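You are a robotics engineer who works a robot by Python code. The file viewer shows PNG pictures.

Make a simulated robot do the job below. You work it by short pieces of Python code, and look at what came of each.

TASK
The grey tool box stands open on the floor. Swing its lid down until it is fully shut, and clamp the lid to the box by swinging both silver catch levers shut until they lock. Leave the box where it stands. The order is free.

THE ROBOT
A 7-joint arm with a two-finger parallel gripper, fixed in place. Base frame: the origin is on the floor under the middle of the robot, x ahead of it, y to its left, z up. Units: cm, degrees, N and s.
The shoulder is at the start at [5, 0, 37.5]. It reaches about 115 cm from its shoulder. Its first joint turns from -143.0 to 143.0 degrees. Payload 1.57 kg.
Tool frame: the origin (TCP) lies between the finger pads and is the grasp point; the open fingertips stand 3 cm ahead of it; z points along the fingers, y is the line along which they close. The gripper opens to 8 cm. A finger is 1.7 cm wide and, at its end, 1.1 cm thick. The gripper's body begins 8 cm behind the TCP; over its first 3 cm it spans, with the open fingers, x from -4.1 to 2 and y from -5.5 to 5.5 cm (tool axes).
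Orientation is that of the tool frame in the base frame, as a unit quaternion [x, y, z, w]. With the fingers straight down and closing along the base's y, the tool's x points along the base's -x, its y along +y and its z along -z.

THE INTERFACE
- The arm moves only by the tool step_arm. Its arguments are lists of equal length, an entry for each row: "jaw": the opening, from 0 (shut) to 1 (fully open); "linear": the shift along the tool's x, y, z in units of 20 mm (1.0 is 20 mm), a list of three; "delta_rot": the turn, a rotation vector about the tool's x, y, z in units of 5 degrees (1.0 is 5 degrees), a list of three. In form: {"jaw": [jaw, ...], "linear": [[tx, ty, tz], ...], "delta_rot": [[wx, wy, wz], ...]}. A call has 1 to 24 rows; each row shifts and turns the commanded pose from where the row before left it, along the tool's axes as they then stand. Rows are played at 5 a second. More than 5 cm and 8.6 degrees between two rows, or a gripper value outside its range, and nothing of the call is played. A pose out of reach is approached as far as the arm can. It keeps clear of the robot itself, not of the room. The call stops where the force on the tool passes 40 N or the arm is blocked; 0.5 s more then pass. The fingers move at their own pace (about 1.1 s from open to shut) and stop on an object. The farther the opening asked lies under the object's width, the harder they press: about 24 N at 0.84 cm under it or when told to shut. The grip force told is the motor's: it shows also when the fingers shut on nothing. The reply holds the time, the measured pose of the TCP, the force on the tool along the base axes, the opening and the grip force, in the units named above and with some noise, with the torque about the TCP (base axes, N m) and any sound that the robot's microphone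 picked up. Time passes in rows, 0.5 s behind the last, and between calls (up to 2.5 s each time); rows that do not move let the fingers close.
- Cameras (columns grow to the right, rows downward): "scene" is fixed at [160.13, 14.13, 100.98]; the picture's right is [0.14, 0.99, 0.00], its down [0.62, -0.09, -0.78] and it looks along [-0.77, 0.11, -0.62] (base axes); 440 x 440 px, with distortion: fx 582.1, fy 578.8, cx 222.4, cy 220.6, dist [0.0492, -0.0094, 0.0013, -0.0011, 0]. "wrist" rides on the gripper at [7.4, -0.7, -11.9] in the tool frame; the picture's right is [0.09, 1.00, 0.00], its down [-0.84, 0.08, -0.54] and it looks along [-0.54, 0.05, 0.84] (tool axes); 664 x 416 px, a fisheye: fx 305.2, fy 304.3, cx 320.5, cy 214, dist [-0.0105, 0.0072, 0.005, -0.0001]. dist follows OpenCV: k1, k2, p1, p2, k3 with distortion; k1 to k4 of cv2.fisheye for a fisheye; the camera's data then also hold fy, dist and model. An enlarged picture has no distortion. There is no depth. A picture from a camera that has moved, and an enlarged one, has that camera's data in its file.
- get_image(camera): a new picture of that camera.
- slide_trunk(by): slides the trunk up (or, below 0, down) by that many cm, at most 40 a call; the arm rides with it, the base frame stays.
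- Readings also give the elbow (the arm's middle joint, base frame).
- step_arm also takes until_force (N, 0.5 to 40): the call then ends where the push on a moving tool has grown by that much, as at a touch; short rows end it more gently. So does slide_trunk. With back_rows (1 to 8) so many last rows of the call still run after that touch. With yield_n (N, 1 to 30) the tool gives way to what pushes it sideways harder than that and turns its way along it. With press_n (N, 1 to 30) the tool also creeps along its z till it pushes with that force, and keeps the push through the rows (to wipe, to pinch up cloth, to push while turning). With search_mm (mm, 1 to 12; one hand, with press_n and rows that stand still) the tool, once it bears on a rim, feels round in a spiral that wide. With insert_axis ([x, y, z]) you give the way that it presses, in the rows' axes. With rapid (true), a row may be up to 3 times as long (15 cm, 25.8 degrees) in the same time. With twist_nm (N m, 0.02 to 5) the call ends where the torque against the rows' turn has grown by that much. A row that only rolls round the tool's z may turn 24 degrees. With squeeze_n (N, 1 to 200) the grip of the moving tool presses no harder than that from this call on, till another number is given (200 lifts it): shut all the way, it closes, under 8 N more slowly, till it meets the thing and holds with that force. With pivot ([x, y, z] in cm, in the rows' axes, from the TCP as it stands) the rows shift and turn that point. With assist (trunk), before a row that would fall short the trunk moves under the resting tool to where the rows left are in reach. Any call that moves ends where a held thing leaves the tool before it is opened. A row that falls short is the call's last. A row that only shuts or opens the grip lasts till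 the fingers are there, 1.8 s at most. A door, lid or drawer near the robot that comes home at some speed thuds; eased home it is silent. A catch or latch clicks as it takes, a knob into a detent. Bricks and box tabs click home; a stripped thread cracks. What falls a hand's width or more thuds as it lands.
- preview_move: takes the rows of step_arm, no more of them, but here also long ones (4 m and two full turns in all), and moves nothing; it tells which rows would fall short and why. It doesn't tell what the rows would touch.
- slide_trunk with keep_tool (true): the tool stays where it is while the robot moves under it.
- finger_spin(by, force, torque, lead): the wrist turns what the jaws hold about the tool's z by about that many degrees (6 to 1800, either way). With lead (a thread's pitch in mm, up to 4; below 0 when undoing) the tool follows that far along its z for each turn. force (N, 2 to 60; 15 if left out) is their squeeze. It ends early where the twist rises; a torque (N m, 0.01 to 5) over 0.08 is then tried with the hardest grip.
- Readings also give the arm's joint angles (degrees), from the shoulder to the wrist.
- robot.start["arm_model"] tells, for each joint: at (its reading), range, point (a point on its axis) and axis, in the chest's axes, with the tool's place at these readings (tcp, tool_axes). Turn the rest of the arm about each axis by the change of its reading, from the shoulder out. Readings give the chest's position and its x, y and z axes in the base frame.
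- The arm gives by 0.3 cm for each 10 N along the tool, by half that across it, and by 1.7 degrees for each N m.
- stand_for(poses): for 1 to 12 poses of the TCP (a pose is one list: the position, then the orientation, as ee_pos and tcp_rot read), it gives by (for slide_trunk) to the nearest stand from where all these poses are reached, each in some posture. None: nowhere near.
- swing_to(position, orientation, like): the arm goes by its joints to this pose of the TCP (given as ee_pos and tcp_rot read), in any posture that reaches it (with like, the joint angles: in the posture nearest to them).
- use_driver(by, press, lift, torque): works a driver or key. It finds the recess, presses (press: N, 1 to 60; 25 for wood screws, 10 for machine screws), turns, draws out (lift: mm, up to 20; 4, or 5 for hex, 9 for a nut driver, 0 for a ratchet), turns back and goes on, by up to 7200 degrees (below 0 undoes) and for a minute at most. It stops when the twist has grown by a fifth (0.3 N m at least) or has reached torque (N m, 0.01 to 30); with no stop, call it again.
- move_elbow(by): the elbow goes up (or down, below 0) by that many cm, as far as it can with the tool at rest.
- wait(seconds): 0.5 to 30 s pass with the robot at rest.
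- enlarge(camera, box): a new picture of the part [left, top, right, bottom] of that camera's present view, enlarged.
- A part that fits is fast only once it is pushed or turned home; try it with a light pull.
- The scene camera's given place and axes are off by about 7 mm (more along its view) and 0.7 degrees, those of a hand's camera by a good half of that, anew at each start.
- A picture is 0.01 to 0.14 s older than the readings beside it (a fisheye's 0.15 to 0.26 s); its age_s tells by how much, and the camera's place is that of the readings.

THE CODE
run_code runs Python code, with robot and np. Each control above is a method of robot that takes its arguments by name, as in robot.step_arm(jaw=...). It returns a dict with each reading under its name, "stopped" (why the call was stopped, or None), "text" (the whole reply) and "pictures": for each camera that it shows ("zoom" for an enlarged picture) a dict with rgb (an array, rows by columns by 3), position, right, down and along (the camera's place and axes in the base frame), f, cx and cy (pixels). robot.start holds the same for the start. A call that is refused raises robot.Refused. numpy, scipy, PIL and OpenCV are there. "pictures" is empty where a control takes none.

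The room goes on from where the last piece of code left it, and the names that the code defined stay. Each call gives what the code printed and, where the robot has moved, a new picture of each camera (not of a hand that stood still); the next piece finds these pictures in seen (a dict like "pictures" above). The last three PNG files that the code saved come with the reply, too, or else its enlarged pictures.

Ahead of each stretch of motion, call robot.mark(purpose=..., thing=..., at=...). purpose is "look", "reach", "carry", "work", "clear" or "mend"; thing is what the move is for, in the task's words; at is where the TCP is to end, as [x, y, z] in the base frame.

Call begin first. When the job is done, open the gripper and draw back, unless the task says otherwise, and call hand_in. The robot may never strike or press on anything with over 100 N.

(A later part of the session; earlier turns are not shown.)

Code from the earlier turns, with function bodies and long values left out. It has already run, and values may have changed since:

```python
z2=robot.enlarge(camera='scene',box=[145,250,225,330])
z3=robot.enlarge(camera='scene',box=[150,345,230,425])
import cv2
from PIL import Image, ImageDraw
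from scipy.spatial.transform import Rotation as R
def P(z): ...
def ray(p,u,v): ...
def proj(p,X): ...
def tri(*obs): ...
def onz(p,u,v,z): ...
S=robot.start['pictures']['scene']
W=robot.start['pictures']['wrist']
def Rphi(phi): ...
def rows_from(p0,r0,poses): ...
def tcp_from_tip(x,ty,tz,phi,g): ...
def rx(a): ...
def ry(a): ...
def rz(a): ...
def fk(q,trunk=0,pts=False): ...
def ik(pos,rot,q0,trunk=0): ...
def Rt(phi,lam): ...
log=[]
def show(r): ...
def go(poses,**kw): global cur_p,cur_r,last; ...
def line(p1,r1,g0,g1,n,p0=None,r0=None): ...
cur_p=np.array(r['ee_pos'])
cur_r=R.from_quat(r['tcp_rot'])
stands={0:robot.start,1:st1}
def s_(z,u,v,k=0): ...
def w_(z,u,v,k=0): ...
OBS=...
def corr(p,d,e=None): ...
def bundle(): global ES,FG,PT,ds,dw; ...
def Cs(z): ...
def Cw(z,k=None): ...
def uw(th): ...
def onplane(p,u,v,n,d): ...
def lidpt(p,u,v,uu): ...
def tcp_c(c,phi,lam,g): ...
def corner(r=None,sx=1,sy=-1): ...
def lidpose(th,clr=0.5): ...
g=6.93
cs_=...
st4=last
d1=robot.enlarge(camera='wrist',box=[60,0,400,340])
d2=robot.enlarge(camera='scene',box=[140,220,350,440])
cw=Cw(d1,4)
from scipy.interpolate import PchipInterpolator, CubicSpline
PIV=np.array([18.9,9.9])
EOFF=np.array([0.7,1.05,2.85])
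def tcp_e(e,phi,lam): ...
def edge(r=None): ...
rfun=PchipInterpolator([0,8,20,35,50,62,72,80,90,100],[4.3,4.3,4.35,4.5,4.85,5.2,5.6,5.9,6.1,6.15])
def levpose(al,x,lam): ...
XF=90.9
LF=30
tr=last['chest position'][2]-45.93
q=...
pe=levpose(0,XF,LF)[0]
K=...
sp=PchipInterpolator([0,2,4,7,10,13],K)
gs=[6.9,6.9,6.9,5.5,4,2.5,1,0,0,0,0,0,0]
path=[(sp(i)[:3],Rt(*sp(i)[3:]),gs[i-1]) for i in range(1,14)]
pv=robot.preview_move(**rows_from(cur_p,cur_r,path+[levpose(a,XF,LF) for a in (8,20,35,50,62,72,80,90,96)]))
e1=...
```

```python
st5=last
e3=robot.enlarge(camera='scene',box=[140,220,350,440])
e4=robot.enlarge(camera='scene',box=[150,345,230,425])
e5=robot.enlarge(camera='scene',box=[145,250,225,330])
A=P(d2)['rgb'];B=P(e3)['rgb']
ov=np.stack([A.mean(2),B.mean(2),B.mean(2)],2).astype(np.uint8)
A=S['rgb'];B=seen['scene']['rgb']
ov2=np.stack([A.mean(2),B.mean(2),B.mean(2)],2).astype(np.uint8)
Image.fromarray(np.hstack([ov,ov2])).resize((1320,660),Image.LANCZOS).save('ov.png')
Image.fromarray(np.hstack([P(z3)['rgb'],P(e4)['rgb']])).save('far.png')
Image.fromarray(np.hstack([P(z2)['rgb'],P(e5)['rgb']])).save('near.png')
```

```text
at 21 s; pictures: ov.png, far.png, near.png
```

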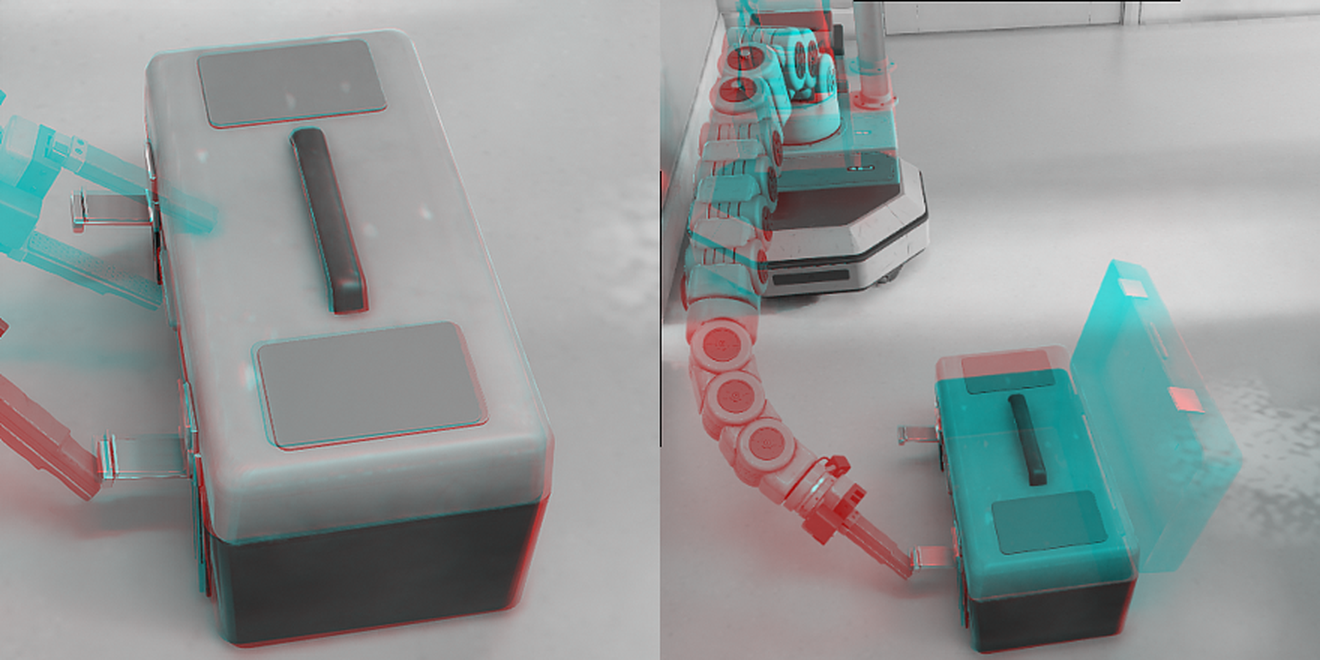

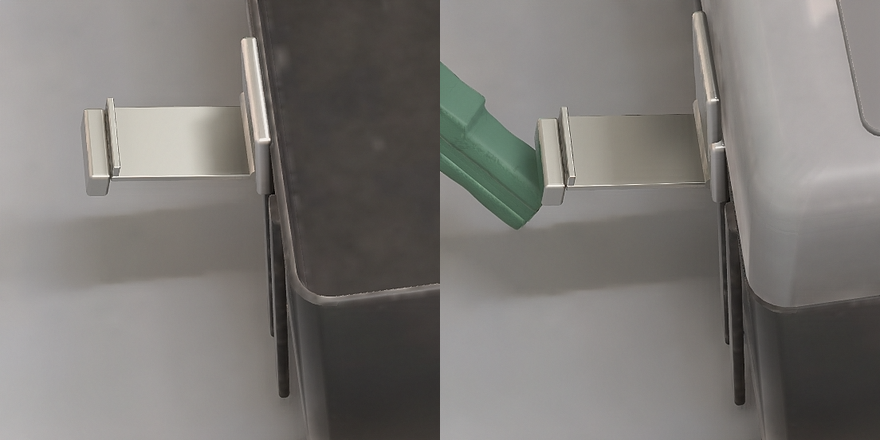

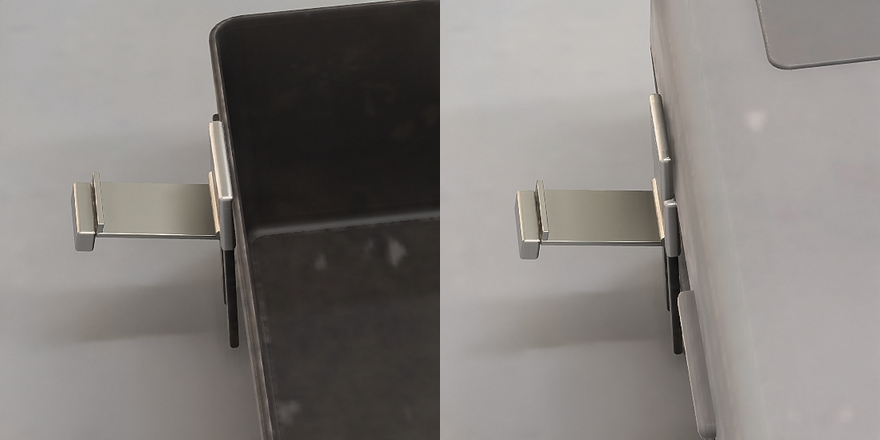

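```python
for n,za,ua,zb,ub,z in [('far hook',z3,(116,167),e4,(132,177),11),('near hook',z2,(100,224),e5,(105,232),11),('far plate',z3,(264,141),e4,(279,149),12.45),('near plate',z2,(226,197),e5,(231,205),12.45)]:
    print(n,(onz(Cs(zb),*ub,z)-onz(Cs(za),*ua,z)).round(2))
cw=Cw(e1);cs=Cs(e4)
print('hook -x',tri((cw,486,396),(cs,125,107)))
print('blk top -x',tri((cw,447,403),(cs,109,119)))
print('piv -x',tri((cw,560,214),(cs,258,101)))
for n,u,v in [('blk bot out',391,400),('blk bot in',404,374),('blk top out',443,416),('blk top in',454,392),('plate',449,386),('root',541,203),('hook',486,396),('piv',560,214)]:
    print(n,onplane(cw,u,v,[1,0,0],90.15).round(2))
st=st5;Rr=R.from_quat(st['tcp_rot']);e=np.array(st['ee_pos']);nx=Rr.apply([1,0,0])
for u,v in [(318,338),(335,341),(347,351),(352,380),(353,410),(360,440),(380,446),(275,335),(243,340),(231,400)]:
    print((u,v),Rr.inv().apply(onplane(cw,u,v,nx,nx@e+0.7)-e).round(2))
```

```text
far hook [0.49 0.51 0.  ]
near hook [0.47 0.16 0.  ]
far plate [0.4  0.46 0.  ]
near plate [0.47 0.15 0.  ]
hook -x (array([90.08, 14.87, 10.98]), [0.04, 0.04])
blk top -x (array([90.12, 14.29, 10.5 ]), [0.06, 0.06])
piv -x (array([89.79, 19.46,  9.99]), [0.02, 0.02])
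blk bot out [90.15 13.77  9.69]
blk bot in [90.15 14.39  9.56]
blk top out [90.15 14.1  10.6 ]
blk top in [90.15 14.66 10.49]
plate [90.15 14.71 10.35]
root [90.15 19.84  9.46]
hook [90.15 14.96 10.99]
piv [90.15 19.83  9.92]
(318, 338) [0.7  0.5  2.89]
(335, 341) [0.7  0.83 2.81]
(347, 351) [0.7  1.04 2.41]
(352, 380) [0.7  1.07 1.25]
(353, 410) [0.7  1.02 0.19]
(360, 440) [ 0.7   1.08 -0.74]
(380, 446) [ 0.7   1.38 -0.87]
(275, 335) [ 0.7  -0.34  2.87]
(243, 340) [ 0.7  -0.95  2.54]
(231, 400) [ 0.7  -1.02  0.23]
at 21 s; pictures: none, as the robot has not moved
```

```python
PIV=np.array([19.4,9.8]);XF=91.3
path=[levpose(a,XF,LF) for a in (4,10,16,22,28,34,40,46,52,58,63,68,72)]
robot.mark(purpose='work',thing='far silver catch lever',at=levpose(90,XF,LF)[0].tolist())
go(path,until_force=7);print(edge())
f1=robot.enlarge(camera='wrist',box=[200,60,440,300])
f2=robot.enlarge(camera='scene',box=[150,325,230,405])
```

```text
t: 24.6
ee_pos: [90.29, 14.08, 15.42]
tcp_rot: [0.131, 0.834, 0.486, 0.226]
force: [-0.2, -0.1, -0.5]
ft_torque: [0.0, 0.0, 0.05]
opening: 0.02
finger_force: 18.7
joint angles: [15.6, 32.8, -6.2, 4.9, 76.7, 17.3, -33.0]
elbow: [56.49, -7.42, 38.31]
joints allow a turn about the tool's z of: [200.0, -160.0]
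trunk travel left (down, up): [-2.5, 18.5]
chest position: [0.15, 0.17, 38.81]
chest axes: [[1.0, -0.0001, -0.0035], [0.0001, 1.0, -0.0006], [0.0035, 0.0006, 1.0]]
aim [90.48 13.99 15.36] err [-0.19  0.09  0.06] [-0.2 -0.2 -0.2]
[91.12 17.05 14.95]
at 25 s; pictures: scene, wrist, 059_zoom.png, 060_zoom.png
```

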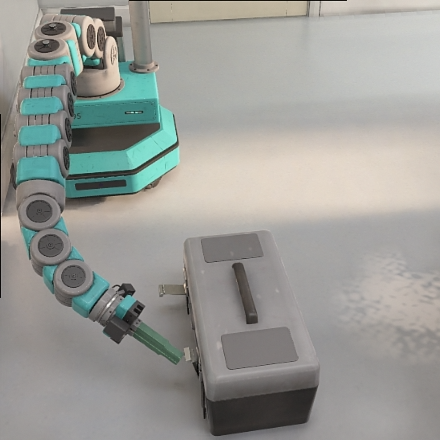

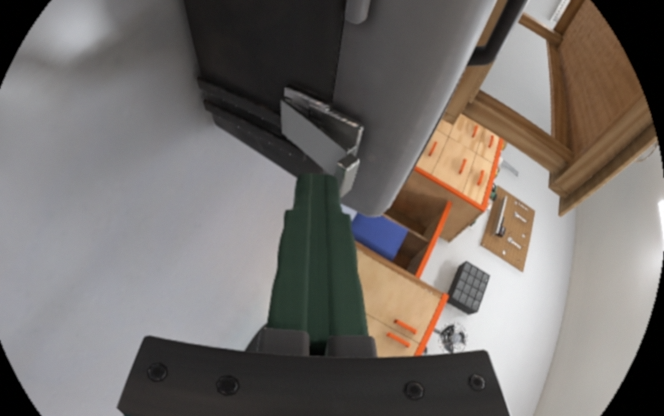

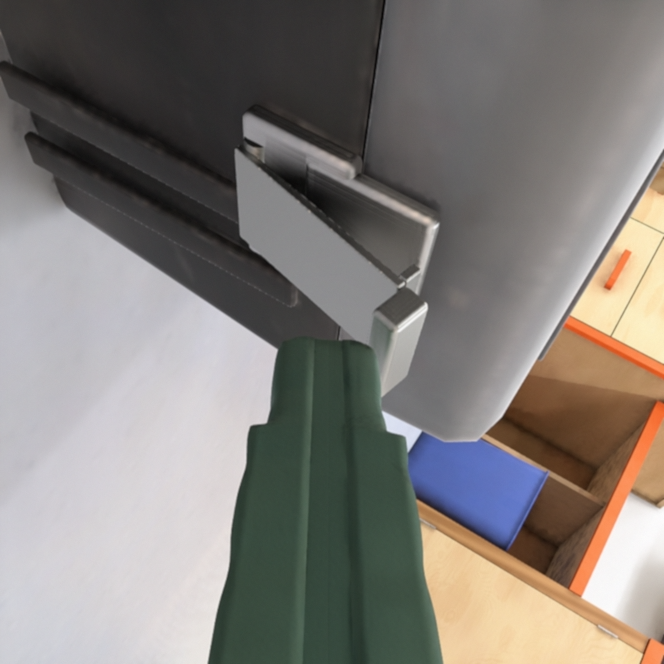

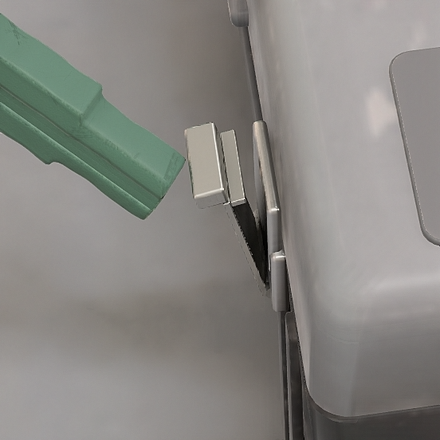

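```python
path=[levpose(a,XF,LF) for a in (75,78,80.5,83,85,87,88.5,90,91.5,93)]
go(path,until_force=9);print(edge())
f1=robot.enlarge(camera='wrist',box=[200,60,440,300])
f3=robot.enlarge(camera='scene',box=[150,325,230,405])
```

```text
t: 26.9
ee_pos: [90.51, 15.99, 16.34]
tcp_rot: [0.135, 0.826, 0.498, 0.226]
force: [0.8, -2.1, 1.2]
ft_torque: [0.0, -0.05, -0.04]
opening: 0.02
finger_force: 19.1
joint angles: [16.1, 32.6, -7.4, 5.1, 79.0, 16.9, -32.8]
elbow: [56.56, -6.16, 38.7]
joints allow a turn about the tool's z of: [200.0, -160.0]
trunk travel left (down, up): [-2.5, 18.5]
chest position: [0.14, 0.17, 38.81]
chest axes: [[1.0, 0.0, -0.0034], [0.0, 1.0, -0.0006], [0.0034, 0.0006, 1.0]]
aim [90.48 16.2  16.33] err [ 0.03 -0.21  0.01] [-0.1 -0.4 -0.4]
[91.35 18.97 15.96]
at 27 s; pictures: scene, wrist, 063_zoom.png, 064_zoom.png
```

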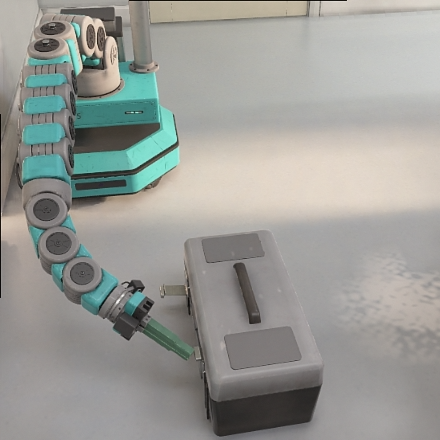

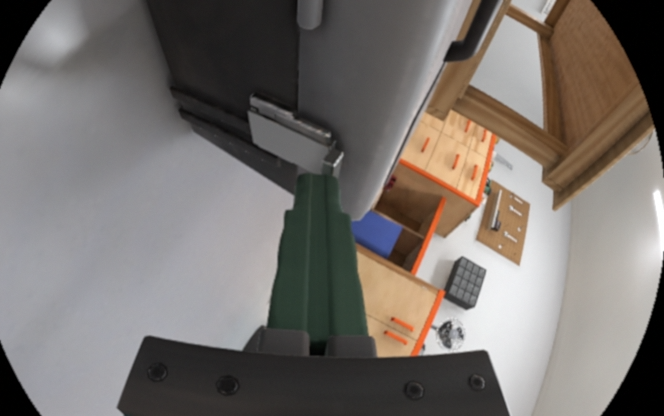

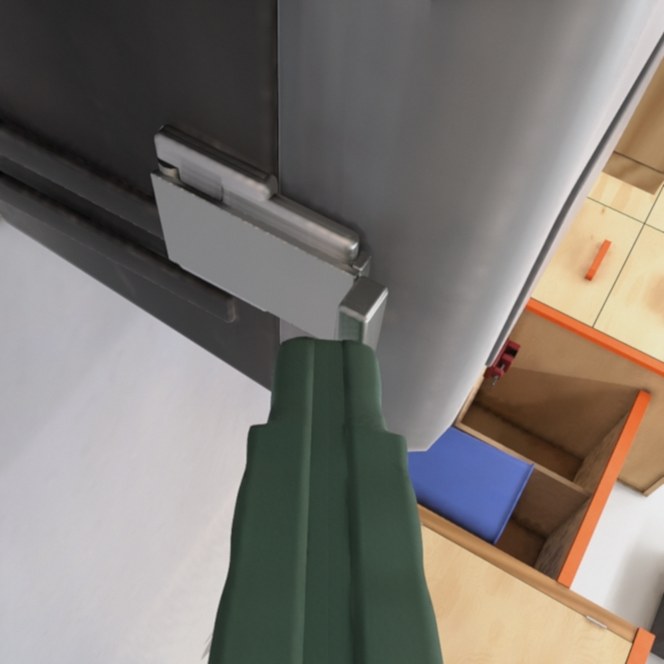

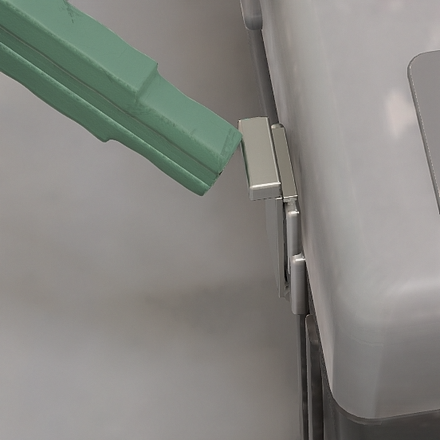

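```python
st6=last
f4=robot.enlarge(camera='wrist',box=[240,80,360,200])
f5=robot.enlarge(camera='scene',box=[175,340,225,390])
f6=robot.enlarge(camera='scene',box=[140,220,350,440])
print('slide',(onz(Cs(f3),299,257,12.45)-onz(Cs(f2),280,254,12.45)).round(2),onz(Cs(f3),299,257,12.45))
```

```text
slide [0.21 0.62 0.  ] [93.8  20.45 12.45]
at 27 s; pictures: 066_zoom.png, 067_zoom.png, 068_zoom.png
```

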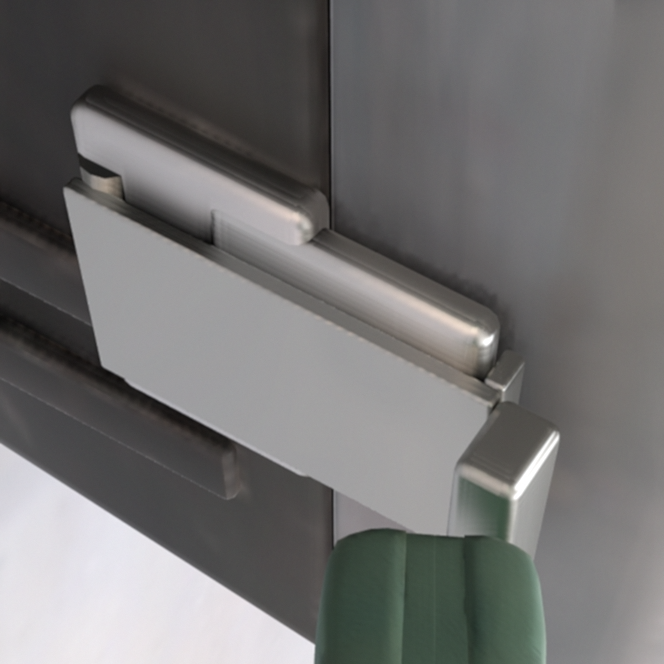

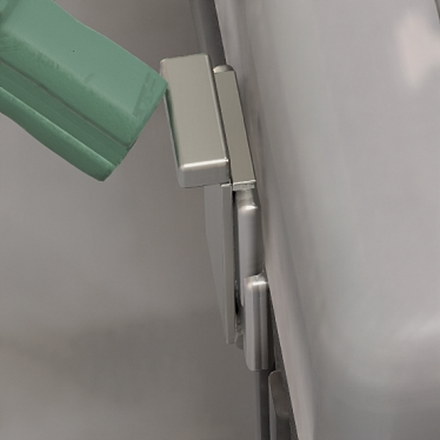

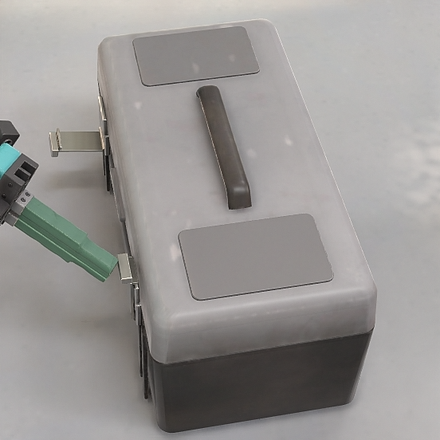

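```python
cs=Cs(f5);cw=Cw(f4)
pb=tri((cs,228,343),(cw,102,367));print('plate bottom +x',pb)
print('hook tip -x',tri((cs,234,71),(cw,522,357)))
print('keeper top -x',tri((cs,216,69),(cw,483,343)))
print('blk top out -x',tri((cs,164,60),(cw,515,493)),'blk top in -x',tri((cs,206,56),(cw,558,432)))
x=pb[0][0]
for n,u,v,dx in [('plate top out',221,185,0),('plate top in',230,185,0),('plate bot out',227,343,0),('plate bot in',235,343,0),('hook tip',255,184,.1),('keeper top out',240,207,.55),('keeper top in',260,207,.55),('keeper bot out',243,305,.55),('base top out',246,279,.75),('base bot out',247,367,.75),('base top in',268,279,.75),('base bot in',269,369,.75),('blk top out',178,165,0),('blk top in',228,160,0),('blk bot out',180,186,0)]:
    print(n,onplane(cs,u,v,[1,0,0],x+dx).round(2))
for n,u,v,dx in [('plate bot',66,186,0),('plate top',492,408,0),('base bot',75,112,-.75),('base top',303,222,-.75),('keeper top',483,343,-.55)]:
    print(n,onplane(cw,u,v,[1,0,0],x-3+dx).round(2))
for r in log[-4:]: print(r['force'],r.get('heard'),r['stopped'])
```

```text
plate bottom +x (array([93.23, 19.77,  9.56]), [0.07, 0.07])
hook tip -x (array([90.23, 20.39, 14.8 ]), [0.06, 0.06])
keeper top -x (array([89.87, 20.04, 14.5 ]), [0.06, 0.06])
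blk top out -x (array([90.32, 18.91, 15.54]), [0.05, 0.05]) blk top in -x (array([90.33, 19.81, 15.54]), [0.04, 0.04])
plate top out [93.23 19.8  14.94]
plate top in [93.23 19.98 14.91]
plate bot out [93.23 19.8   9.62]
plate bot in [93.23 19.97  9.58]
hook tip [93.33 20.49 14.97]
keeper top out [93.78 20.12 14.86]
keeper top in [93.78 20.54 14.78]
keeper bot out [93.78 20.12 11.59]
base top out [93.98 20.18 12.72]
base bot out [93.98 20.14  9.72]
base top in [93.98 20.64 12.63]
base bot in [93.98 20.61  9.56]
blk top out [93.23 18.92 15.76]
blk top in [93.23 19.96 15.73]
blk bot out [93.23 18.94 15.07]
plate bot [90.23 19.62  9.59]
plate top [90.23 19.58 14.85]
base bot [89.48 19.94  9.6 ]
base top [89.48 19.99 12.34]
keeper top [89.68 19.81 14.55]
[0.1, -0.5, 0.7] click None
[-0.1, 0.7, 0.6] None None
[-0.2, -0.1, -0.5] None None
[0.8, -2.1, 1.2] None None
at 27 s; pictures: none, as the robot has not moved
```

```python
h1=robot.enlarge(camera='scene',box=[145,250,225,330])
A=cv2.cvtColor(P(z2)['rgb'],cv2.COLOR_RGB2GRAY);B=cv2.cvtColor(P(h1)['rgb'],cv2.COLOR_RGB2GRAY)
m=cv2.matchTemplate(B,A[165:258,62:130],cv2.TM_CCOEFF_NORMED);_,sc,_,loc=cv2.minMaxLoc(m)
du,dv=loc[0]-62,loc[1]-165
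sh=onz(Cs(h1),95+du,210+dv,10.7)-onz(Cs(z2),95,210,10.7);print(sc,sh)
XN=68.8+sh[0]-0.15;PIVN=np.array([18.92+sh[1],9.8]);print(XN,PIVN)
G=4.5;LN=15
def npose(y,z,phi,g=G): return tcp_c((XN-0.6,y,z),phi,LN,g),Rt(phi,LN),g
pl=npose(PIVN[0]-4.25,8.3,58)[0];print(pl)
K=np.array([[*cur_p,62.2,30],[89.8,13.6,16.5,62,29],[84,11.0,15.2,60.5,24],[74,10.0,13.3,58.5,17],[pl[0]+0.3,pl[1]-3.2,pl[2]+0.7,58,LN],[*pl,58,LN]])
sp=PchipInterpolator([0,2,5,8,11,15],K)
gs=[0,0,1.5,3,G]+[G]*10
path=[(sp(i)[:3],Rt(*sp(i)[3:]),gs[i-1]) for i in range(1,16)]
q=np.array(last['joint angles'])
for p,r_,g_ in path:
    q,e,a=ik(p,r_,q,-7.1);o=fk(q,-7.1,pts=True)[2]
    print((p+r_.apply([.85,-g_/2,2.9])).round(1),(p+r_.apply([.85,g_/2+1,2.9])).round(1),q.round(0),o[:,1].min().round(1))
print(robot.preview_move(**rows_from(cur_p,cur_r,path))['text'])
```

```text
0.7611386179924011 [0.79 0.39 0.  ]
69.43999999999998 [19.31  9.8 ]
[68.90528534 13.67382845 11.81932753]
[91.  17.4 15.1] [91.  17.9 16. ] [ 13.  33.  -5.   5.  78.  18. -32.] -7.4
[90.5 16.2 15.1] [90.5 16.7 16. ] [ 12.  32.  -3.   5.  78.  19. -34.] -8.6
[89.2 14.8 14.2] [89.2 16.  16.4] [ 13.  32.  -3.   7.  78.  19. -36.] -9.7
[87.  13.5 13. ] [87.  15.5 16.5] [ 14.  31.  -3.   8.  79.  20. -41.] -10.8
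[84.4 12.5 11.8] [84.4 15.2 16.6] [ 15.  30.  -3.  10.  79.  20. -45.] -11.6
[81.1 12.  11.1] [81.1 14.8 15.9] [ 16.  28.  -3.  12.  79.  20. -50.] -12.3
[77.1 11.6 10.4] [77.1 14.4 15.1] [ 17.  27.  -4.  15.  79.  21. -55.] -12.9
[74.  11.4  9.8] [74.  14.3 14.5] [ 18.  26.  -4.  16.  79.  21. -60.] -13.2
[71.8 11.5  9.5] [71.8 14.3 14.2] [ 18.  26.  -4.  18.  80.  21. -63.] -13.2
[70.  11.6  9.2] [70.  14.5 13.9] [ 17.  25.  -3.  19.  81.  21. -66.] -13.1
[69.1 11.8  9. ] [69.1 14.8 13.7] [ 17.  25.  -3.  19.  81.  20. -68.] -13.0
[69.  12.3  8.8] [69.  15.2 13.5] [ 16.  25.  -3.  20.  81.  20. -69.] -12.6
[68.9 13.   8.6] [68.9 15.9 13.3] [ 15.  25.  -3.  20.  82.  20. -69.] -11.9
[68.9 13.9  8.5] [68.9 16.8 13.1] [ 14.  25.  -2.  20.  83.  20. -70.] -11.0
[68.8 15.   8.3] [68.8 18.  13. ] [ 13.  25.  -2.  20.  84.  20. -70.] -10.0
every row is in reach
at 27 s; pictures: scene, wrist, 069_zoom.png
```

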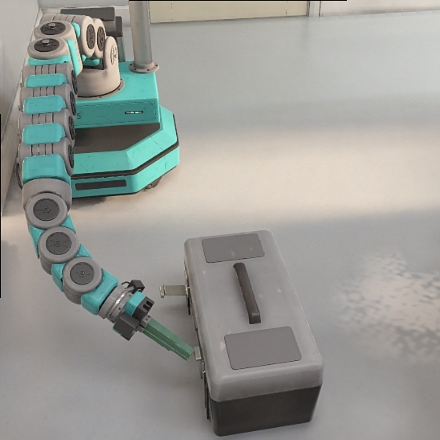

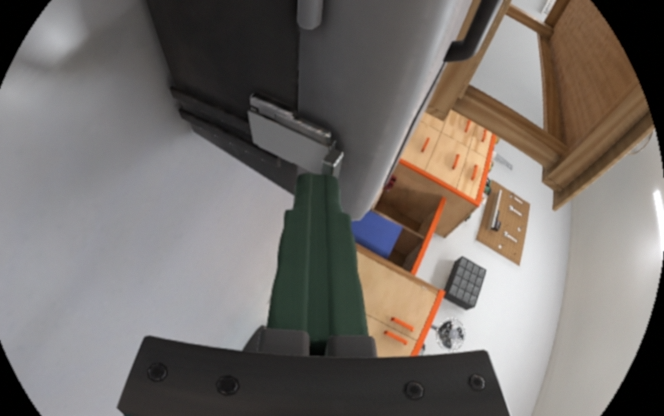

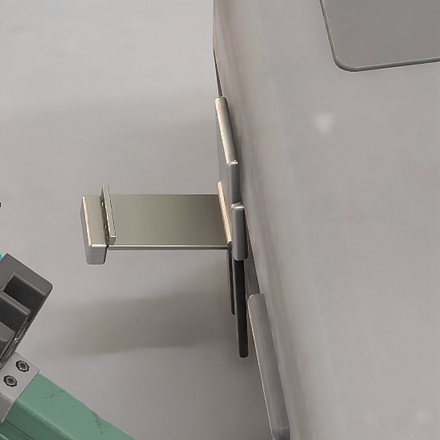

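```python
robot.mark(purpose='reach',thing='near silver catch lever',at=pl.tolist())
go(path);print(corner());st7=last
i1=robot.enlarge(camera='wrist',box=[200,60,440,300])
i2=robot.enlarge(camera='scene',box=[145,250,225,330])
i3=robot.enlarge(camera='scene',box=[175,340,225,390])
```

```text
t: 30.3
ee_pos: [68.87, 13.56, 11.9]
tcp_rot: [0.064, 0.868, 0.479, 0.117]
force: [-0.2, -0.5, 0.2]
ft_torque: [0.01, 0.01, -0.01]
opening: 4.53
finger_force: 0.1
joint angles: [22.0, 24.8, -10.5, 19.9, 92.5, 20.2, -70.1]
elbow: [51.79, -8.63, 46.86]
joints allow a turn about the tool's z of: [240.0, -120.0]
trunk travel left (down, up): [-2.5, 18.5]
chest position: [0.12, 0.17, 38.8]
chest axes: [[1.0, 0.0, -0.0029], [0.0, 1.0, -0.0005], [0.0029, 0.0005, 1.0]]
aim [68.91 13.67 11.82] err [-0.04 -0.11  0.08] [-0.2 -0.2 -0.2]
[68.82405417 14.9246534   8.36238285]
at 30 s; pictures: scene, wrist, 073_zoom.png, 074_zoom.png, 075_zoom.png
```

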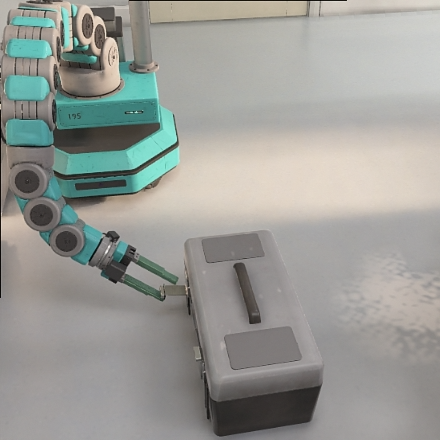

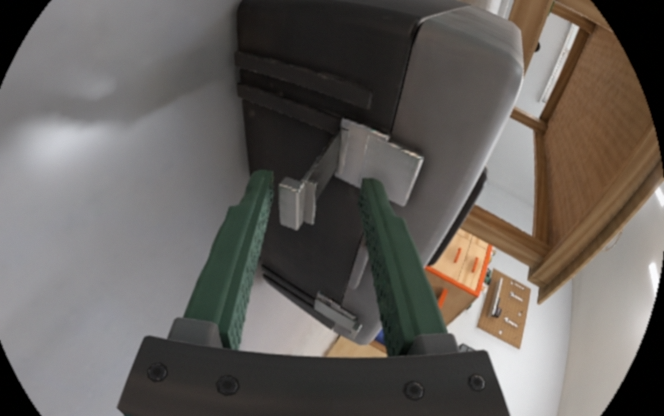

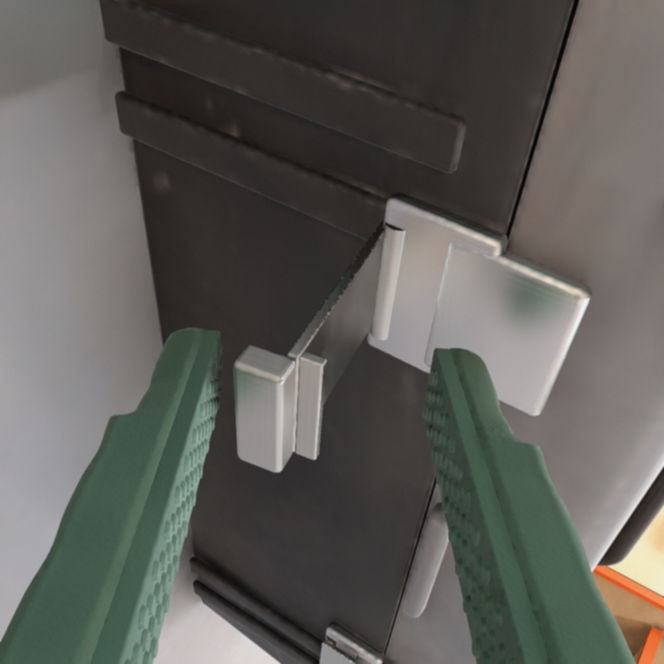

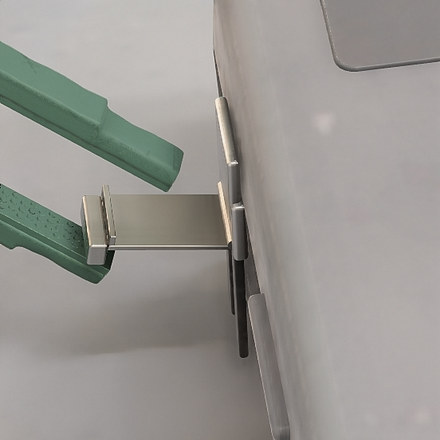

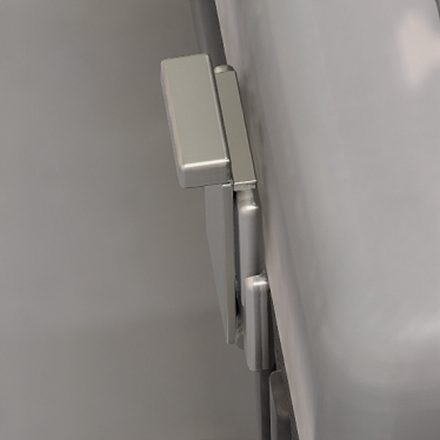

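```python
cw=Cw(i1);cs=Cs(i2)
print('hook -x',tri((cw,324,361),(cs,104,186)),'piv -x',tri((cw,400,229),(cs,221,182)),'keeper top -x',tri((cw,586,294),(cs,220,99)))
print(proj(cw,[corner(st7,1,-1),corner(st7,1,1)]))
rN=PchipInterpolator([0,20,45,70,90,100],[4.3,4.35,4.6,4.95,5.2,5.25])
fN=PchipInterpolator([0,35,62,75,84,90],[58,58,55,50,45,42.5])
def nlev(al,g=4.9):
    phi=float(fN(al));be=90-phi;r=float(rN(al));a=np.radians(al)
    if al<be: s=1+(5.7-r)*np.tan(np.radians(be-al))
    elif r<5: s=1-(5-r)*np.tan(np.radians(al-be))
    else: s=1
    E=PIVN+r*np.array([-np.cos(a),np.sin(a)])+s*np.array([-np.sin(a),-np.cos(a)])
    return npose(*E,phi,g)
path=[nlev(a,4.9) for a in (8,14,20,26,32,38,44,50,56,62,67,72,76,79,82,84)]
for p,r_,g_ in path[8:]: print((p+r_.apply([.85,-g_/2,2.9])).round(2),(p+r_.apply([.85,g_/2,2.9])).round(2))
robot.mark(purpose='work',thing='near silver catch lever',at=nlev(90)[0].tolist())
go(path,until_force=5);print(corner(),corner(None,1,1))
j1=robot.enlarge(camera='wrist',box=[200,60,440,300])
j2=robot.enlarge(camera='scene',box=[160,250,220,310])
```

```text
hook -x (array([67.92, 14.71, 10.91]), [0.08, 0.08]) piv -x (array([67.56, 19.37, 10.  ]), [0.02, 0.02]) keeper top -x (array([67.37, 19.53, 14.43]), [0.0, 0.0])
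[[225.31849766 338.89977237]
 [433.02303525 354.80838931]]
[68.83 15.89 13.25] [68.83 18.63 17.31]
[68.83 16.21 13.65] [68.83 19.02 17.67]
[68.83 16.51 13.96] [68.83 19.42 17.9 ]
[68.83 16.82 14.24] [68.83 19.88 18.07]
[68.83 17.11 14.46] [68.83 20.29 18.18]
[68.83 17.35 14.61] [68.83 20.64 18.24]
[68.83 17.59 14.74] [68.83 20.99 18.27]
[68.83 17.76 14.82] [68.83 21.23 18.29]
t: 34.3
ee_pos: [68.93, 17.38, 18.63]
tcp_rot: [0.048, 0.916, 0.379, 0.122]
force: [0.4, 0.1, -0.5]
ft_torque: [-0.02, -0.02, -0.01]
opening: 4.96
finger_force: 0.4
joint angles: [18.5, 19.4, -17.0, 21.7, 97.4, 17.6, -60.2]
elbow: [49.3, 0.42, 56.64]
joints allow a turn about the tool's z of: [230.0, -120.0]
trunk travel left (down, up): [-2.5, 18.5]
chest position: [0.05, 0.07, 39.23]
chest axes: [[1.0, 0.0, -0.0028], [0.0, 1.0, -0.0011], [0.0028, 0.0011, 1.0]]
aim [68.91 17.36 18.69] err [ 0.02  0.02 -0.06] [-0.1 -0.2  0.1]
[68.8794437  17.77080626 14.7256416 ] [68.85692271 21.28286535 18.22800277]
at 34 s; pictures: scene, wrist, 078_zoom.png, 079_zoom.png
```

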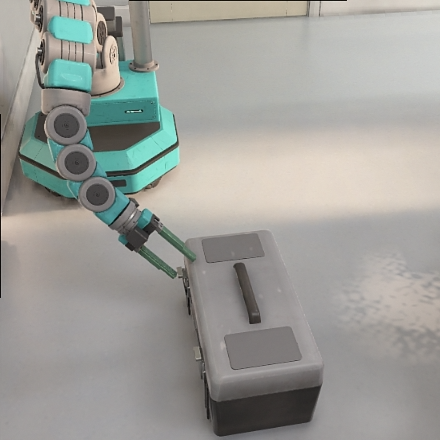

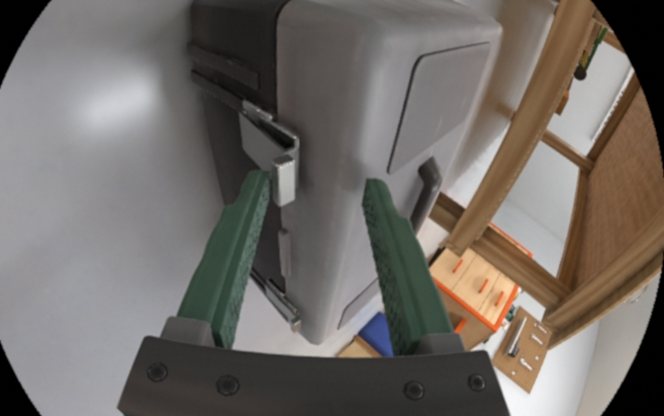

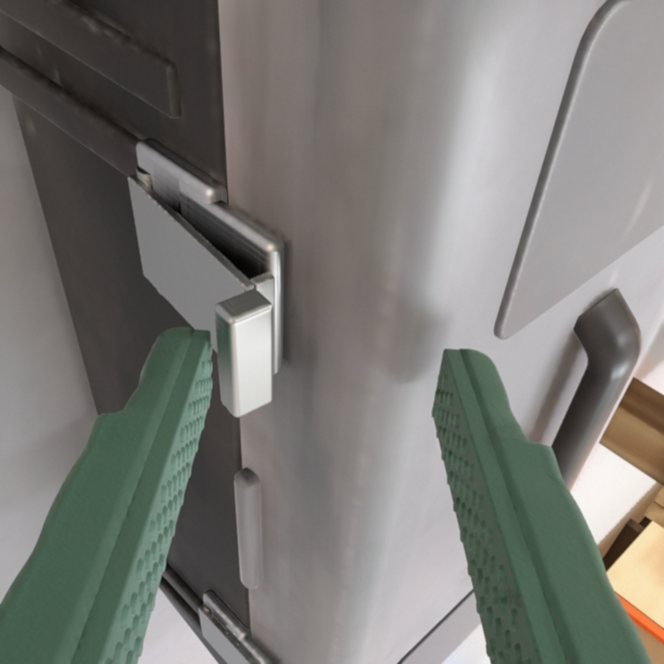

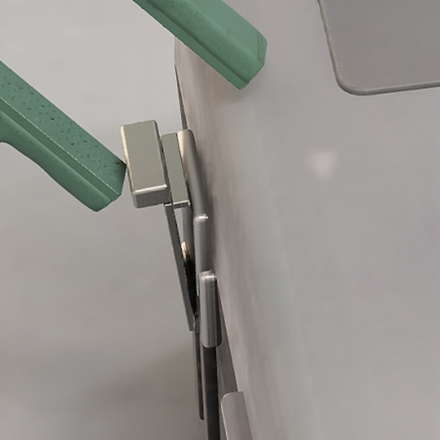

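```python
path=[npose(y,z,f,4.6) for y,z,f in [(17.8,14.85,43.5),(17.85,14.88,42),(17.9,14.9,40.5),(17.95,14.9,39),(17.97,14.9,37.8),(18.0,14.88,36.8),(18.0,14.84,36),(18.0,14.78,35.4),(18.0,14.72,34.8),(18.0,14.66,34.2)]]
go(path,until_force=8);print(corner(),corner(None,1,1))
j1=robot.enlarge(camera='wrist',box=[200,60,440,300])
j3=robot.enlarge(camera='scene',box=[160,250,220,310])
```

```text
t: 36.3
ee_pos: [68.88, 17.95, 18.93]
tcp_rot: [0.043, 0.939, 0.319, 0.122]
force: [-0.3, 0.9, 2.7]
ft_torque: [0.13, 0.03, 0.06]
opening: 4.72
finger_force: 1.0
joint angles: [16.7, 18.4, -18.7, 21.5, 93.4, 15.8, -53.0]
elbow: [48.47, 3.59, 58.33]
joints allow a turn about the tool's z of: [220.0, -130.0]
trunk travel left (down, up): [-2.8, 18.2]
chest position: [0.03, 0.08, 39.23]
chest axes: [[1.0, 0.0004, -0.0023], [-0.0004, 1.0, -0.0011], [0.0023, 0.0011, 1.0]]
stopped in row 7: the force on the tool changed by as much as was asked; the commanded pose now lies on the row's line, as far along as the tool got
aim [68.91 18.19 18.47] err [-0.03 -0.24  0.46] [ 3.3  0.2 -0.1]
[68.80051996 17.93201997 15.08138211] [68.81428996 21.67415181 17.95795293]
at 36 s; pictures: scene, wrist, 082_zoom.png, 083_zoom.png
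```

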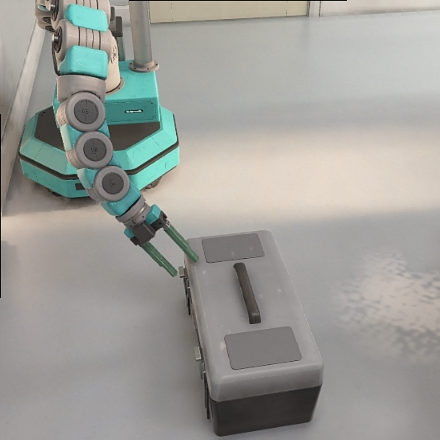

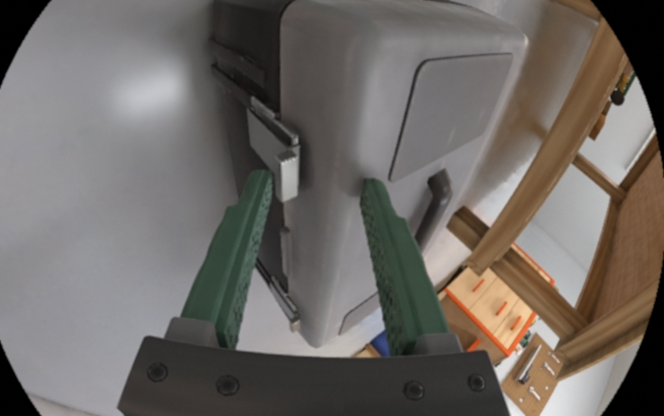

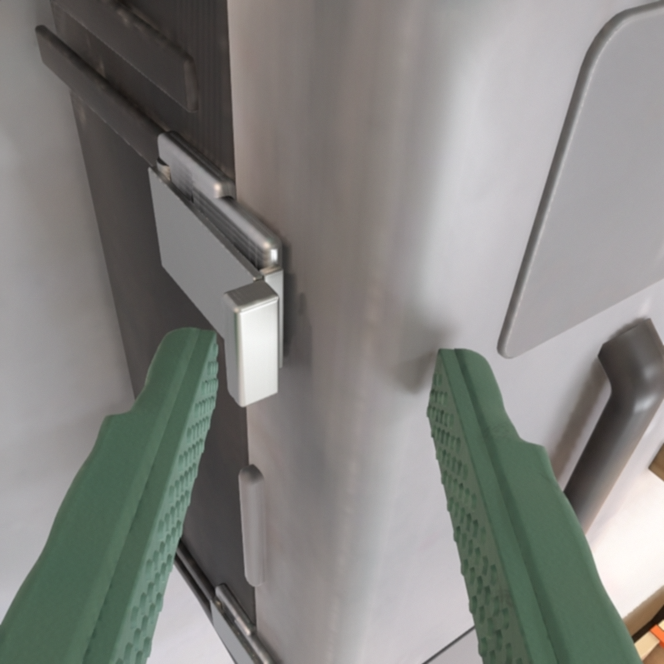

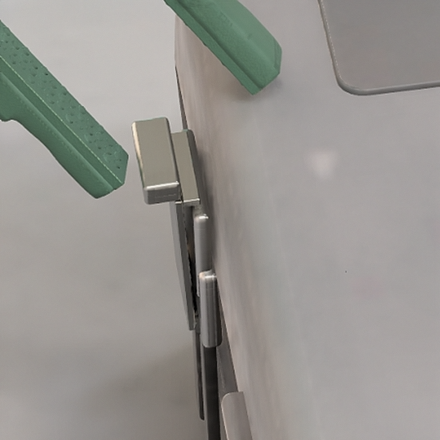

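```python
p0=cur_p.copy()
path=[(p0+[0,0.06,-0.04],cur_r,4.3),(p0+[0,0.13,-0.06],cur_r,3.7),(p0+[0,0.2,-0.06],cur_r,3.7)]+[(p0+[0,0.2,-0.06],cur_r,3.7)]*3
go(path,squeeze_n=12);print(corner(),corner(None,1,1))
j1=robot.enlarge(camera='wrist',box=[230,85,350,205])
j4=robot.enlarge(camera='scene',box=[160,250,220,310])
```

```text
t: 37.8
ee_pos: [68.87, 17.93, 19.26]
tcp_rot: [0.043, 0.94, 0.314, 0.125]
force: [1.7, -1.0, 9.2]
mean force: [0.99, -0.33, 9.67]
ft_torque: [0.2, -0.03, -0.05]
opening: 3.97
finger_force: 7.3
joint angles: [16.2, 18.2, -18.7, 21.7, 93.9, 15.6, -53.2]
elbow: [48.29, 4.03, 58.74]
joints allow a turn about the tool's z of: [220.0, -130.0]
trunk travel left (down, up): [-2.8, 18.2]
chest position: [0.01, 0.06, 39.24]
chest axes: [[1.0, -0.0001, -0.0017], [0.0001, 1.0, -0.0009], [0.0017, 0.0009, 1.0]]
aim [68.88 18.15 18.87] err [-0.01 -0.22  0.39] [-0.6 -0.3 -0.2]
[68.8103734  18.17228505 15.63689807] [68.81966627 21.34448848 18.02393369]
at 38 s; pictures: scene, wrist, 086_zoom.png, 087_zoom.png
```

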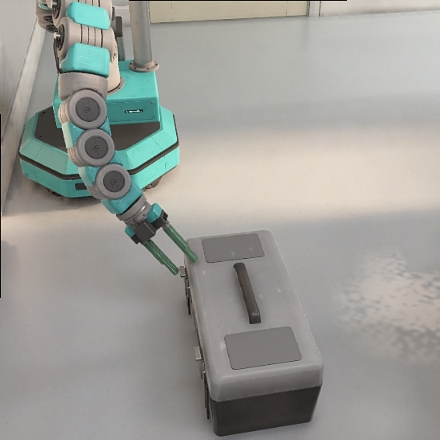

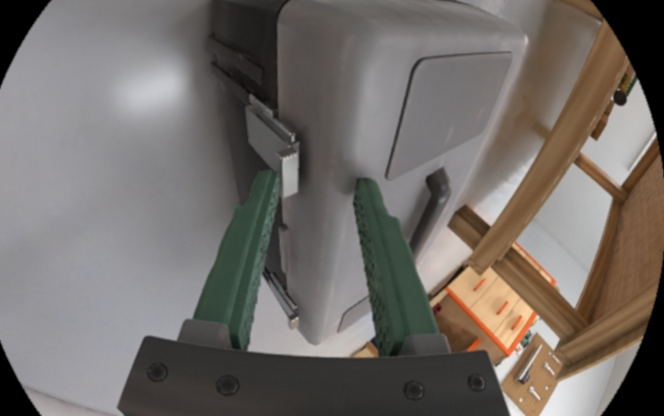

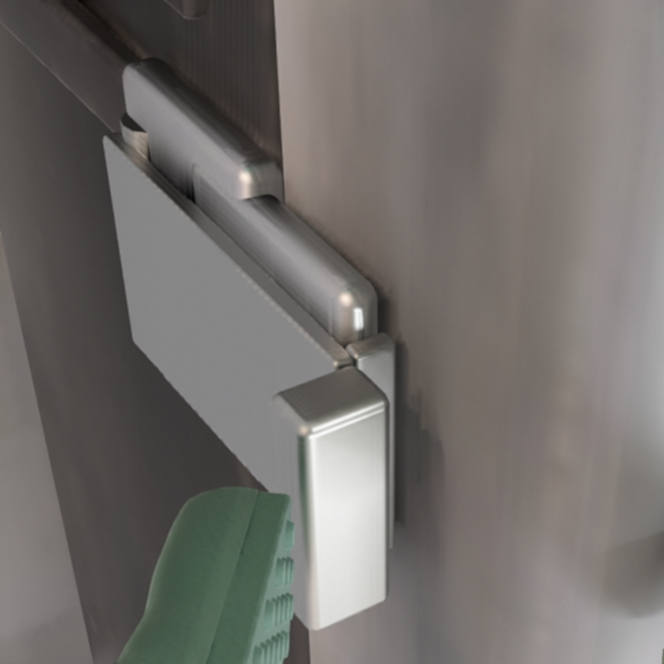

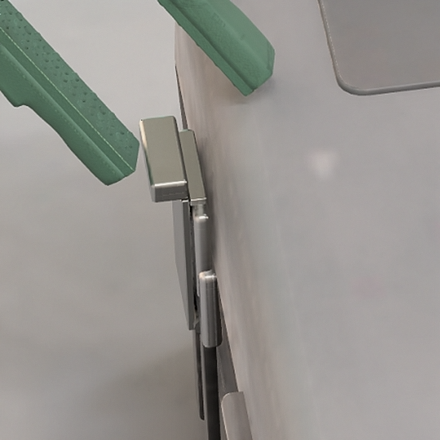

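```python
p0=cur_p.copy();r0=cur_r;up=p0+r0.apply([.85,2,2.9])
def st(a,dz):
    Q=R.from_euler('x',a,degrees=True);return (up+Q.apply(p0-up)+[0,0,dz],Q*r0,3.35)
path=[st(.7,-.08),st(1.4,-.16),st(2,-.22)]+[st(2,-.22)]*2
go(path,squeeze_n=16);print(corner(),corner(None,1,1))
j1=robot.enlarge(camera='wrist',box=[230,85,350,205])
j5=robot.enlarge(camera='scene',box=[160,250,220,310])
```

```text
t: 38.9
ee_pos: [68.98, 17.74, 19.19]
tcp_rot: [0.043, 0.934, 0.332, 0.125]
force: [-3.6, -2.4, 16.0]
mean force: [-1.7, -2.1, 15.91]
ft_torque: [0.29, 0.05, 0.11]
opening: 3.83
finger_force: 11.5
joint angles: [16.9, 18.6, -18.2, 21.5, 94.3, 16.1, -55.0]
elbow: [49.1, 2.69, 58.17]
joints allow a turn about the tool's z of: [230.0, -130.0]
trunk travel left (down, up): [-2.8, 18.2]
chest position: [-0.02, 0.09, 39.32]
chest axes: [[1.0, -0.0001, -0.0009], [0.0001, 1.0, -0.0006], [0.0009, 0.0006, 1.0]]
aim [68.88 18.11 18.53] err [ 0.1  -0.37  0.66] [-0.4 -0.5  0. ]
[68.92997898 18.17246215 15.62256403] [68.91973045 21.14402932 18.03888013]
at 39 s; pictures: scene, wrist, 090_zoom.png, 091_zoom.png
```

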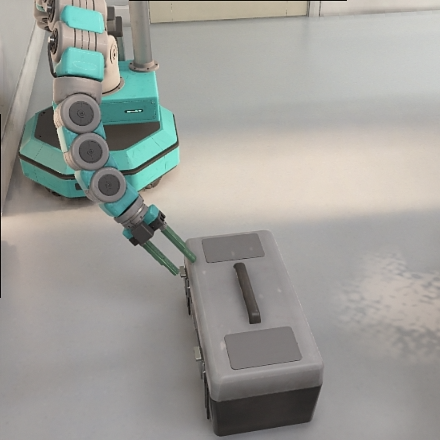

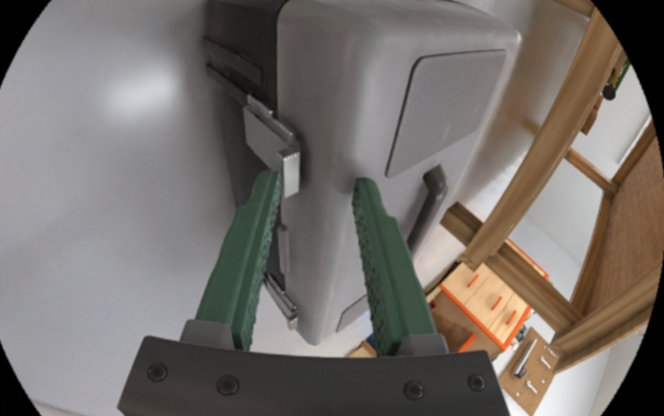

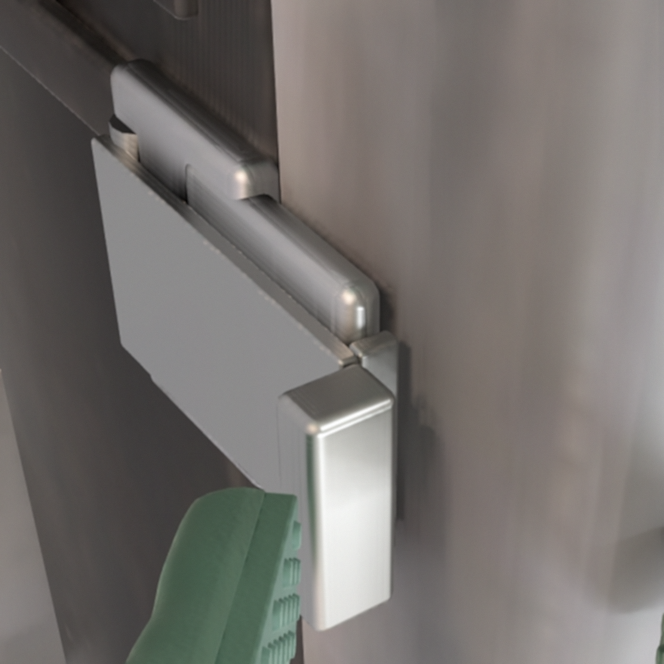

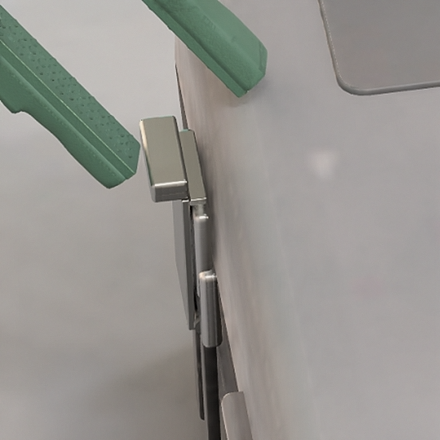

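```python
pe=cur_p+cur_r.apply([0,0,-16])+[0,0,2]
robot.mark(purpose='clear',thing='near silver catch lever',at=pe.tolist())
path=line(pe,cur_r,8,8,8)
go(path,squeeze_n=200)
k1=robot.enlarge(camera='scene',box=[140,220,350,440])
k2=robot.enlarge(camera='scene',box=[165,255,215,305])
k3=robot.enlarge(camera='scene',box=[175,340,225,390])
k4=robot.enlarge(camera='wrist',box=[200,20,460,280])
Image.fromarray(np.hstack([P(k)['rgb'] for k in (k1,k2,k3)])).save('end.png')
Image.fromarray(P(k4)['rgb']).save('endw.png')
```

```text
t: 41.0
ee_pos: [64.69, 8.39, 32.72]
tcp_rot: [0.043, 0.935, 0.33, 0.124]
force: [0.1, 0.4, 0.6]
ft_torque: [-0.01, -0.04, 0.03]
opening: 7.96
finger_force: 0.1
joint angles: [25.2, 11.7, -18.1, 24.1, 85.7, 21.6, -51.0]
elbow: [42.34, -1.5, 69.57]
joints allow a turn about the tool's z of: [220.0, -120.0]
trunk travel left (down, up): [-2.8, 18.2]
chest position: [0.02, 0.1, 39.29]
chest axes: [[1.0, 0.0001, -0.0021], [-0.0001, 1.0, -0.0008], [0.0021, 0.0008, 1.0]]
aim [64.78  8.27 32.46] err [-0.09  0.12  0.26] [-0.7 -0.3  0.1]
at 41 s; pictures: scene, wrist, end.png, endw.png
```

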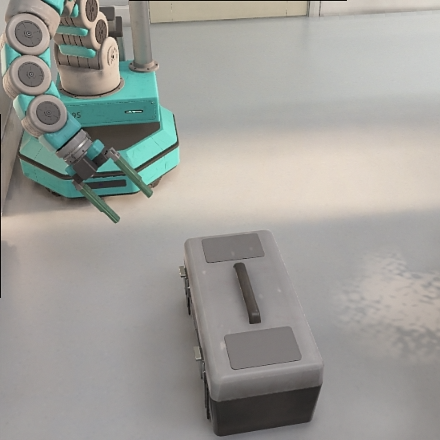

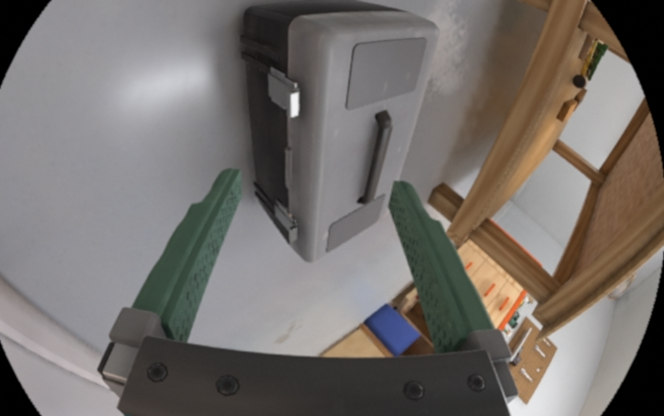

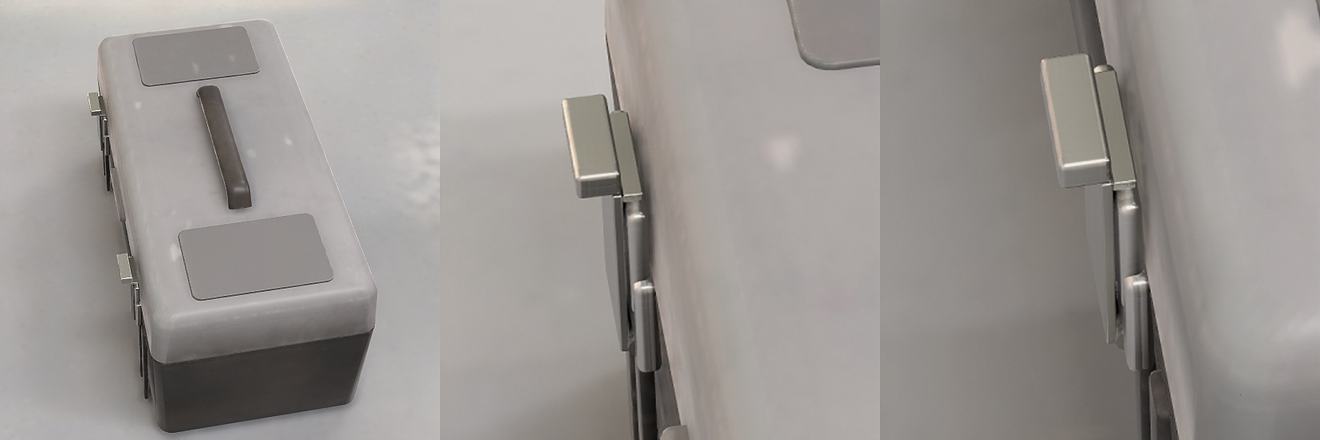

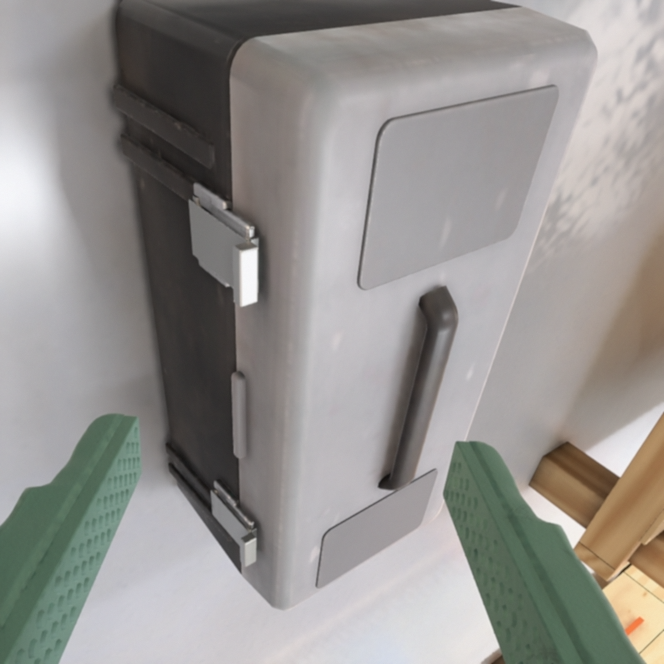

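Request:
hand_in()

```text
Handed in.
```

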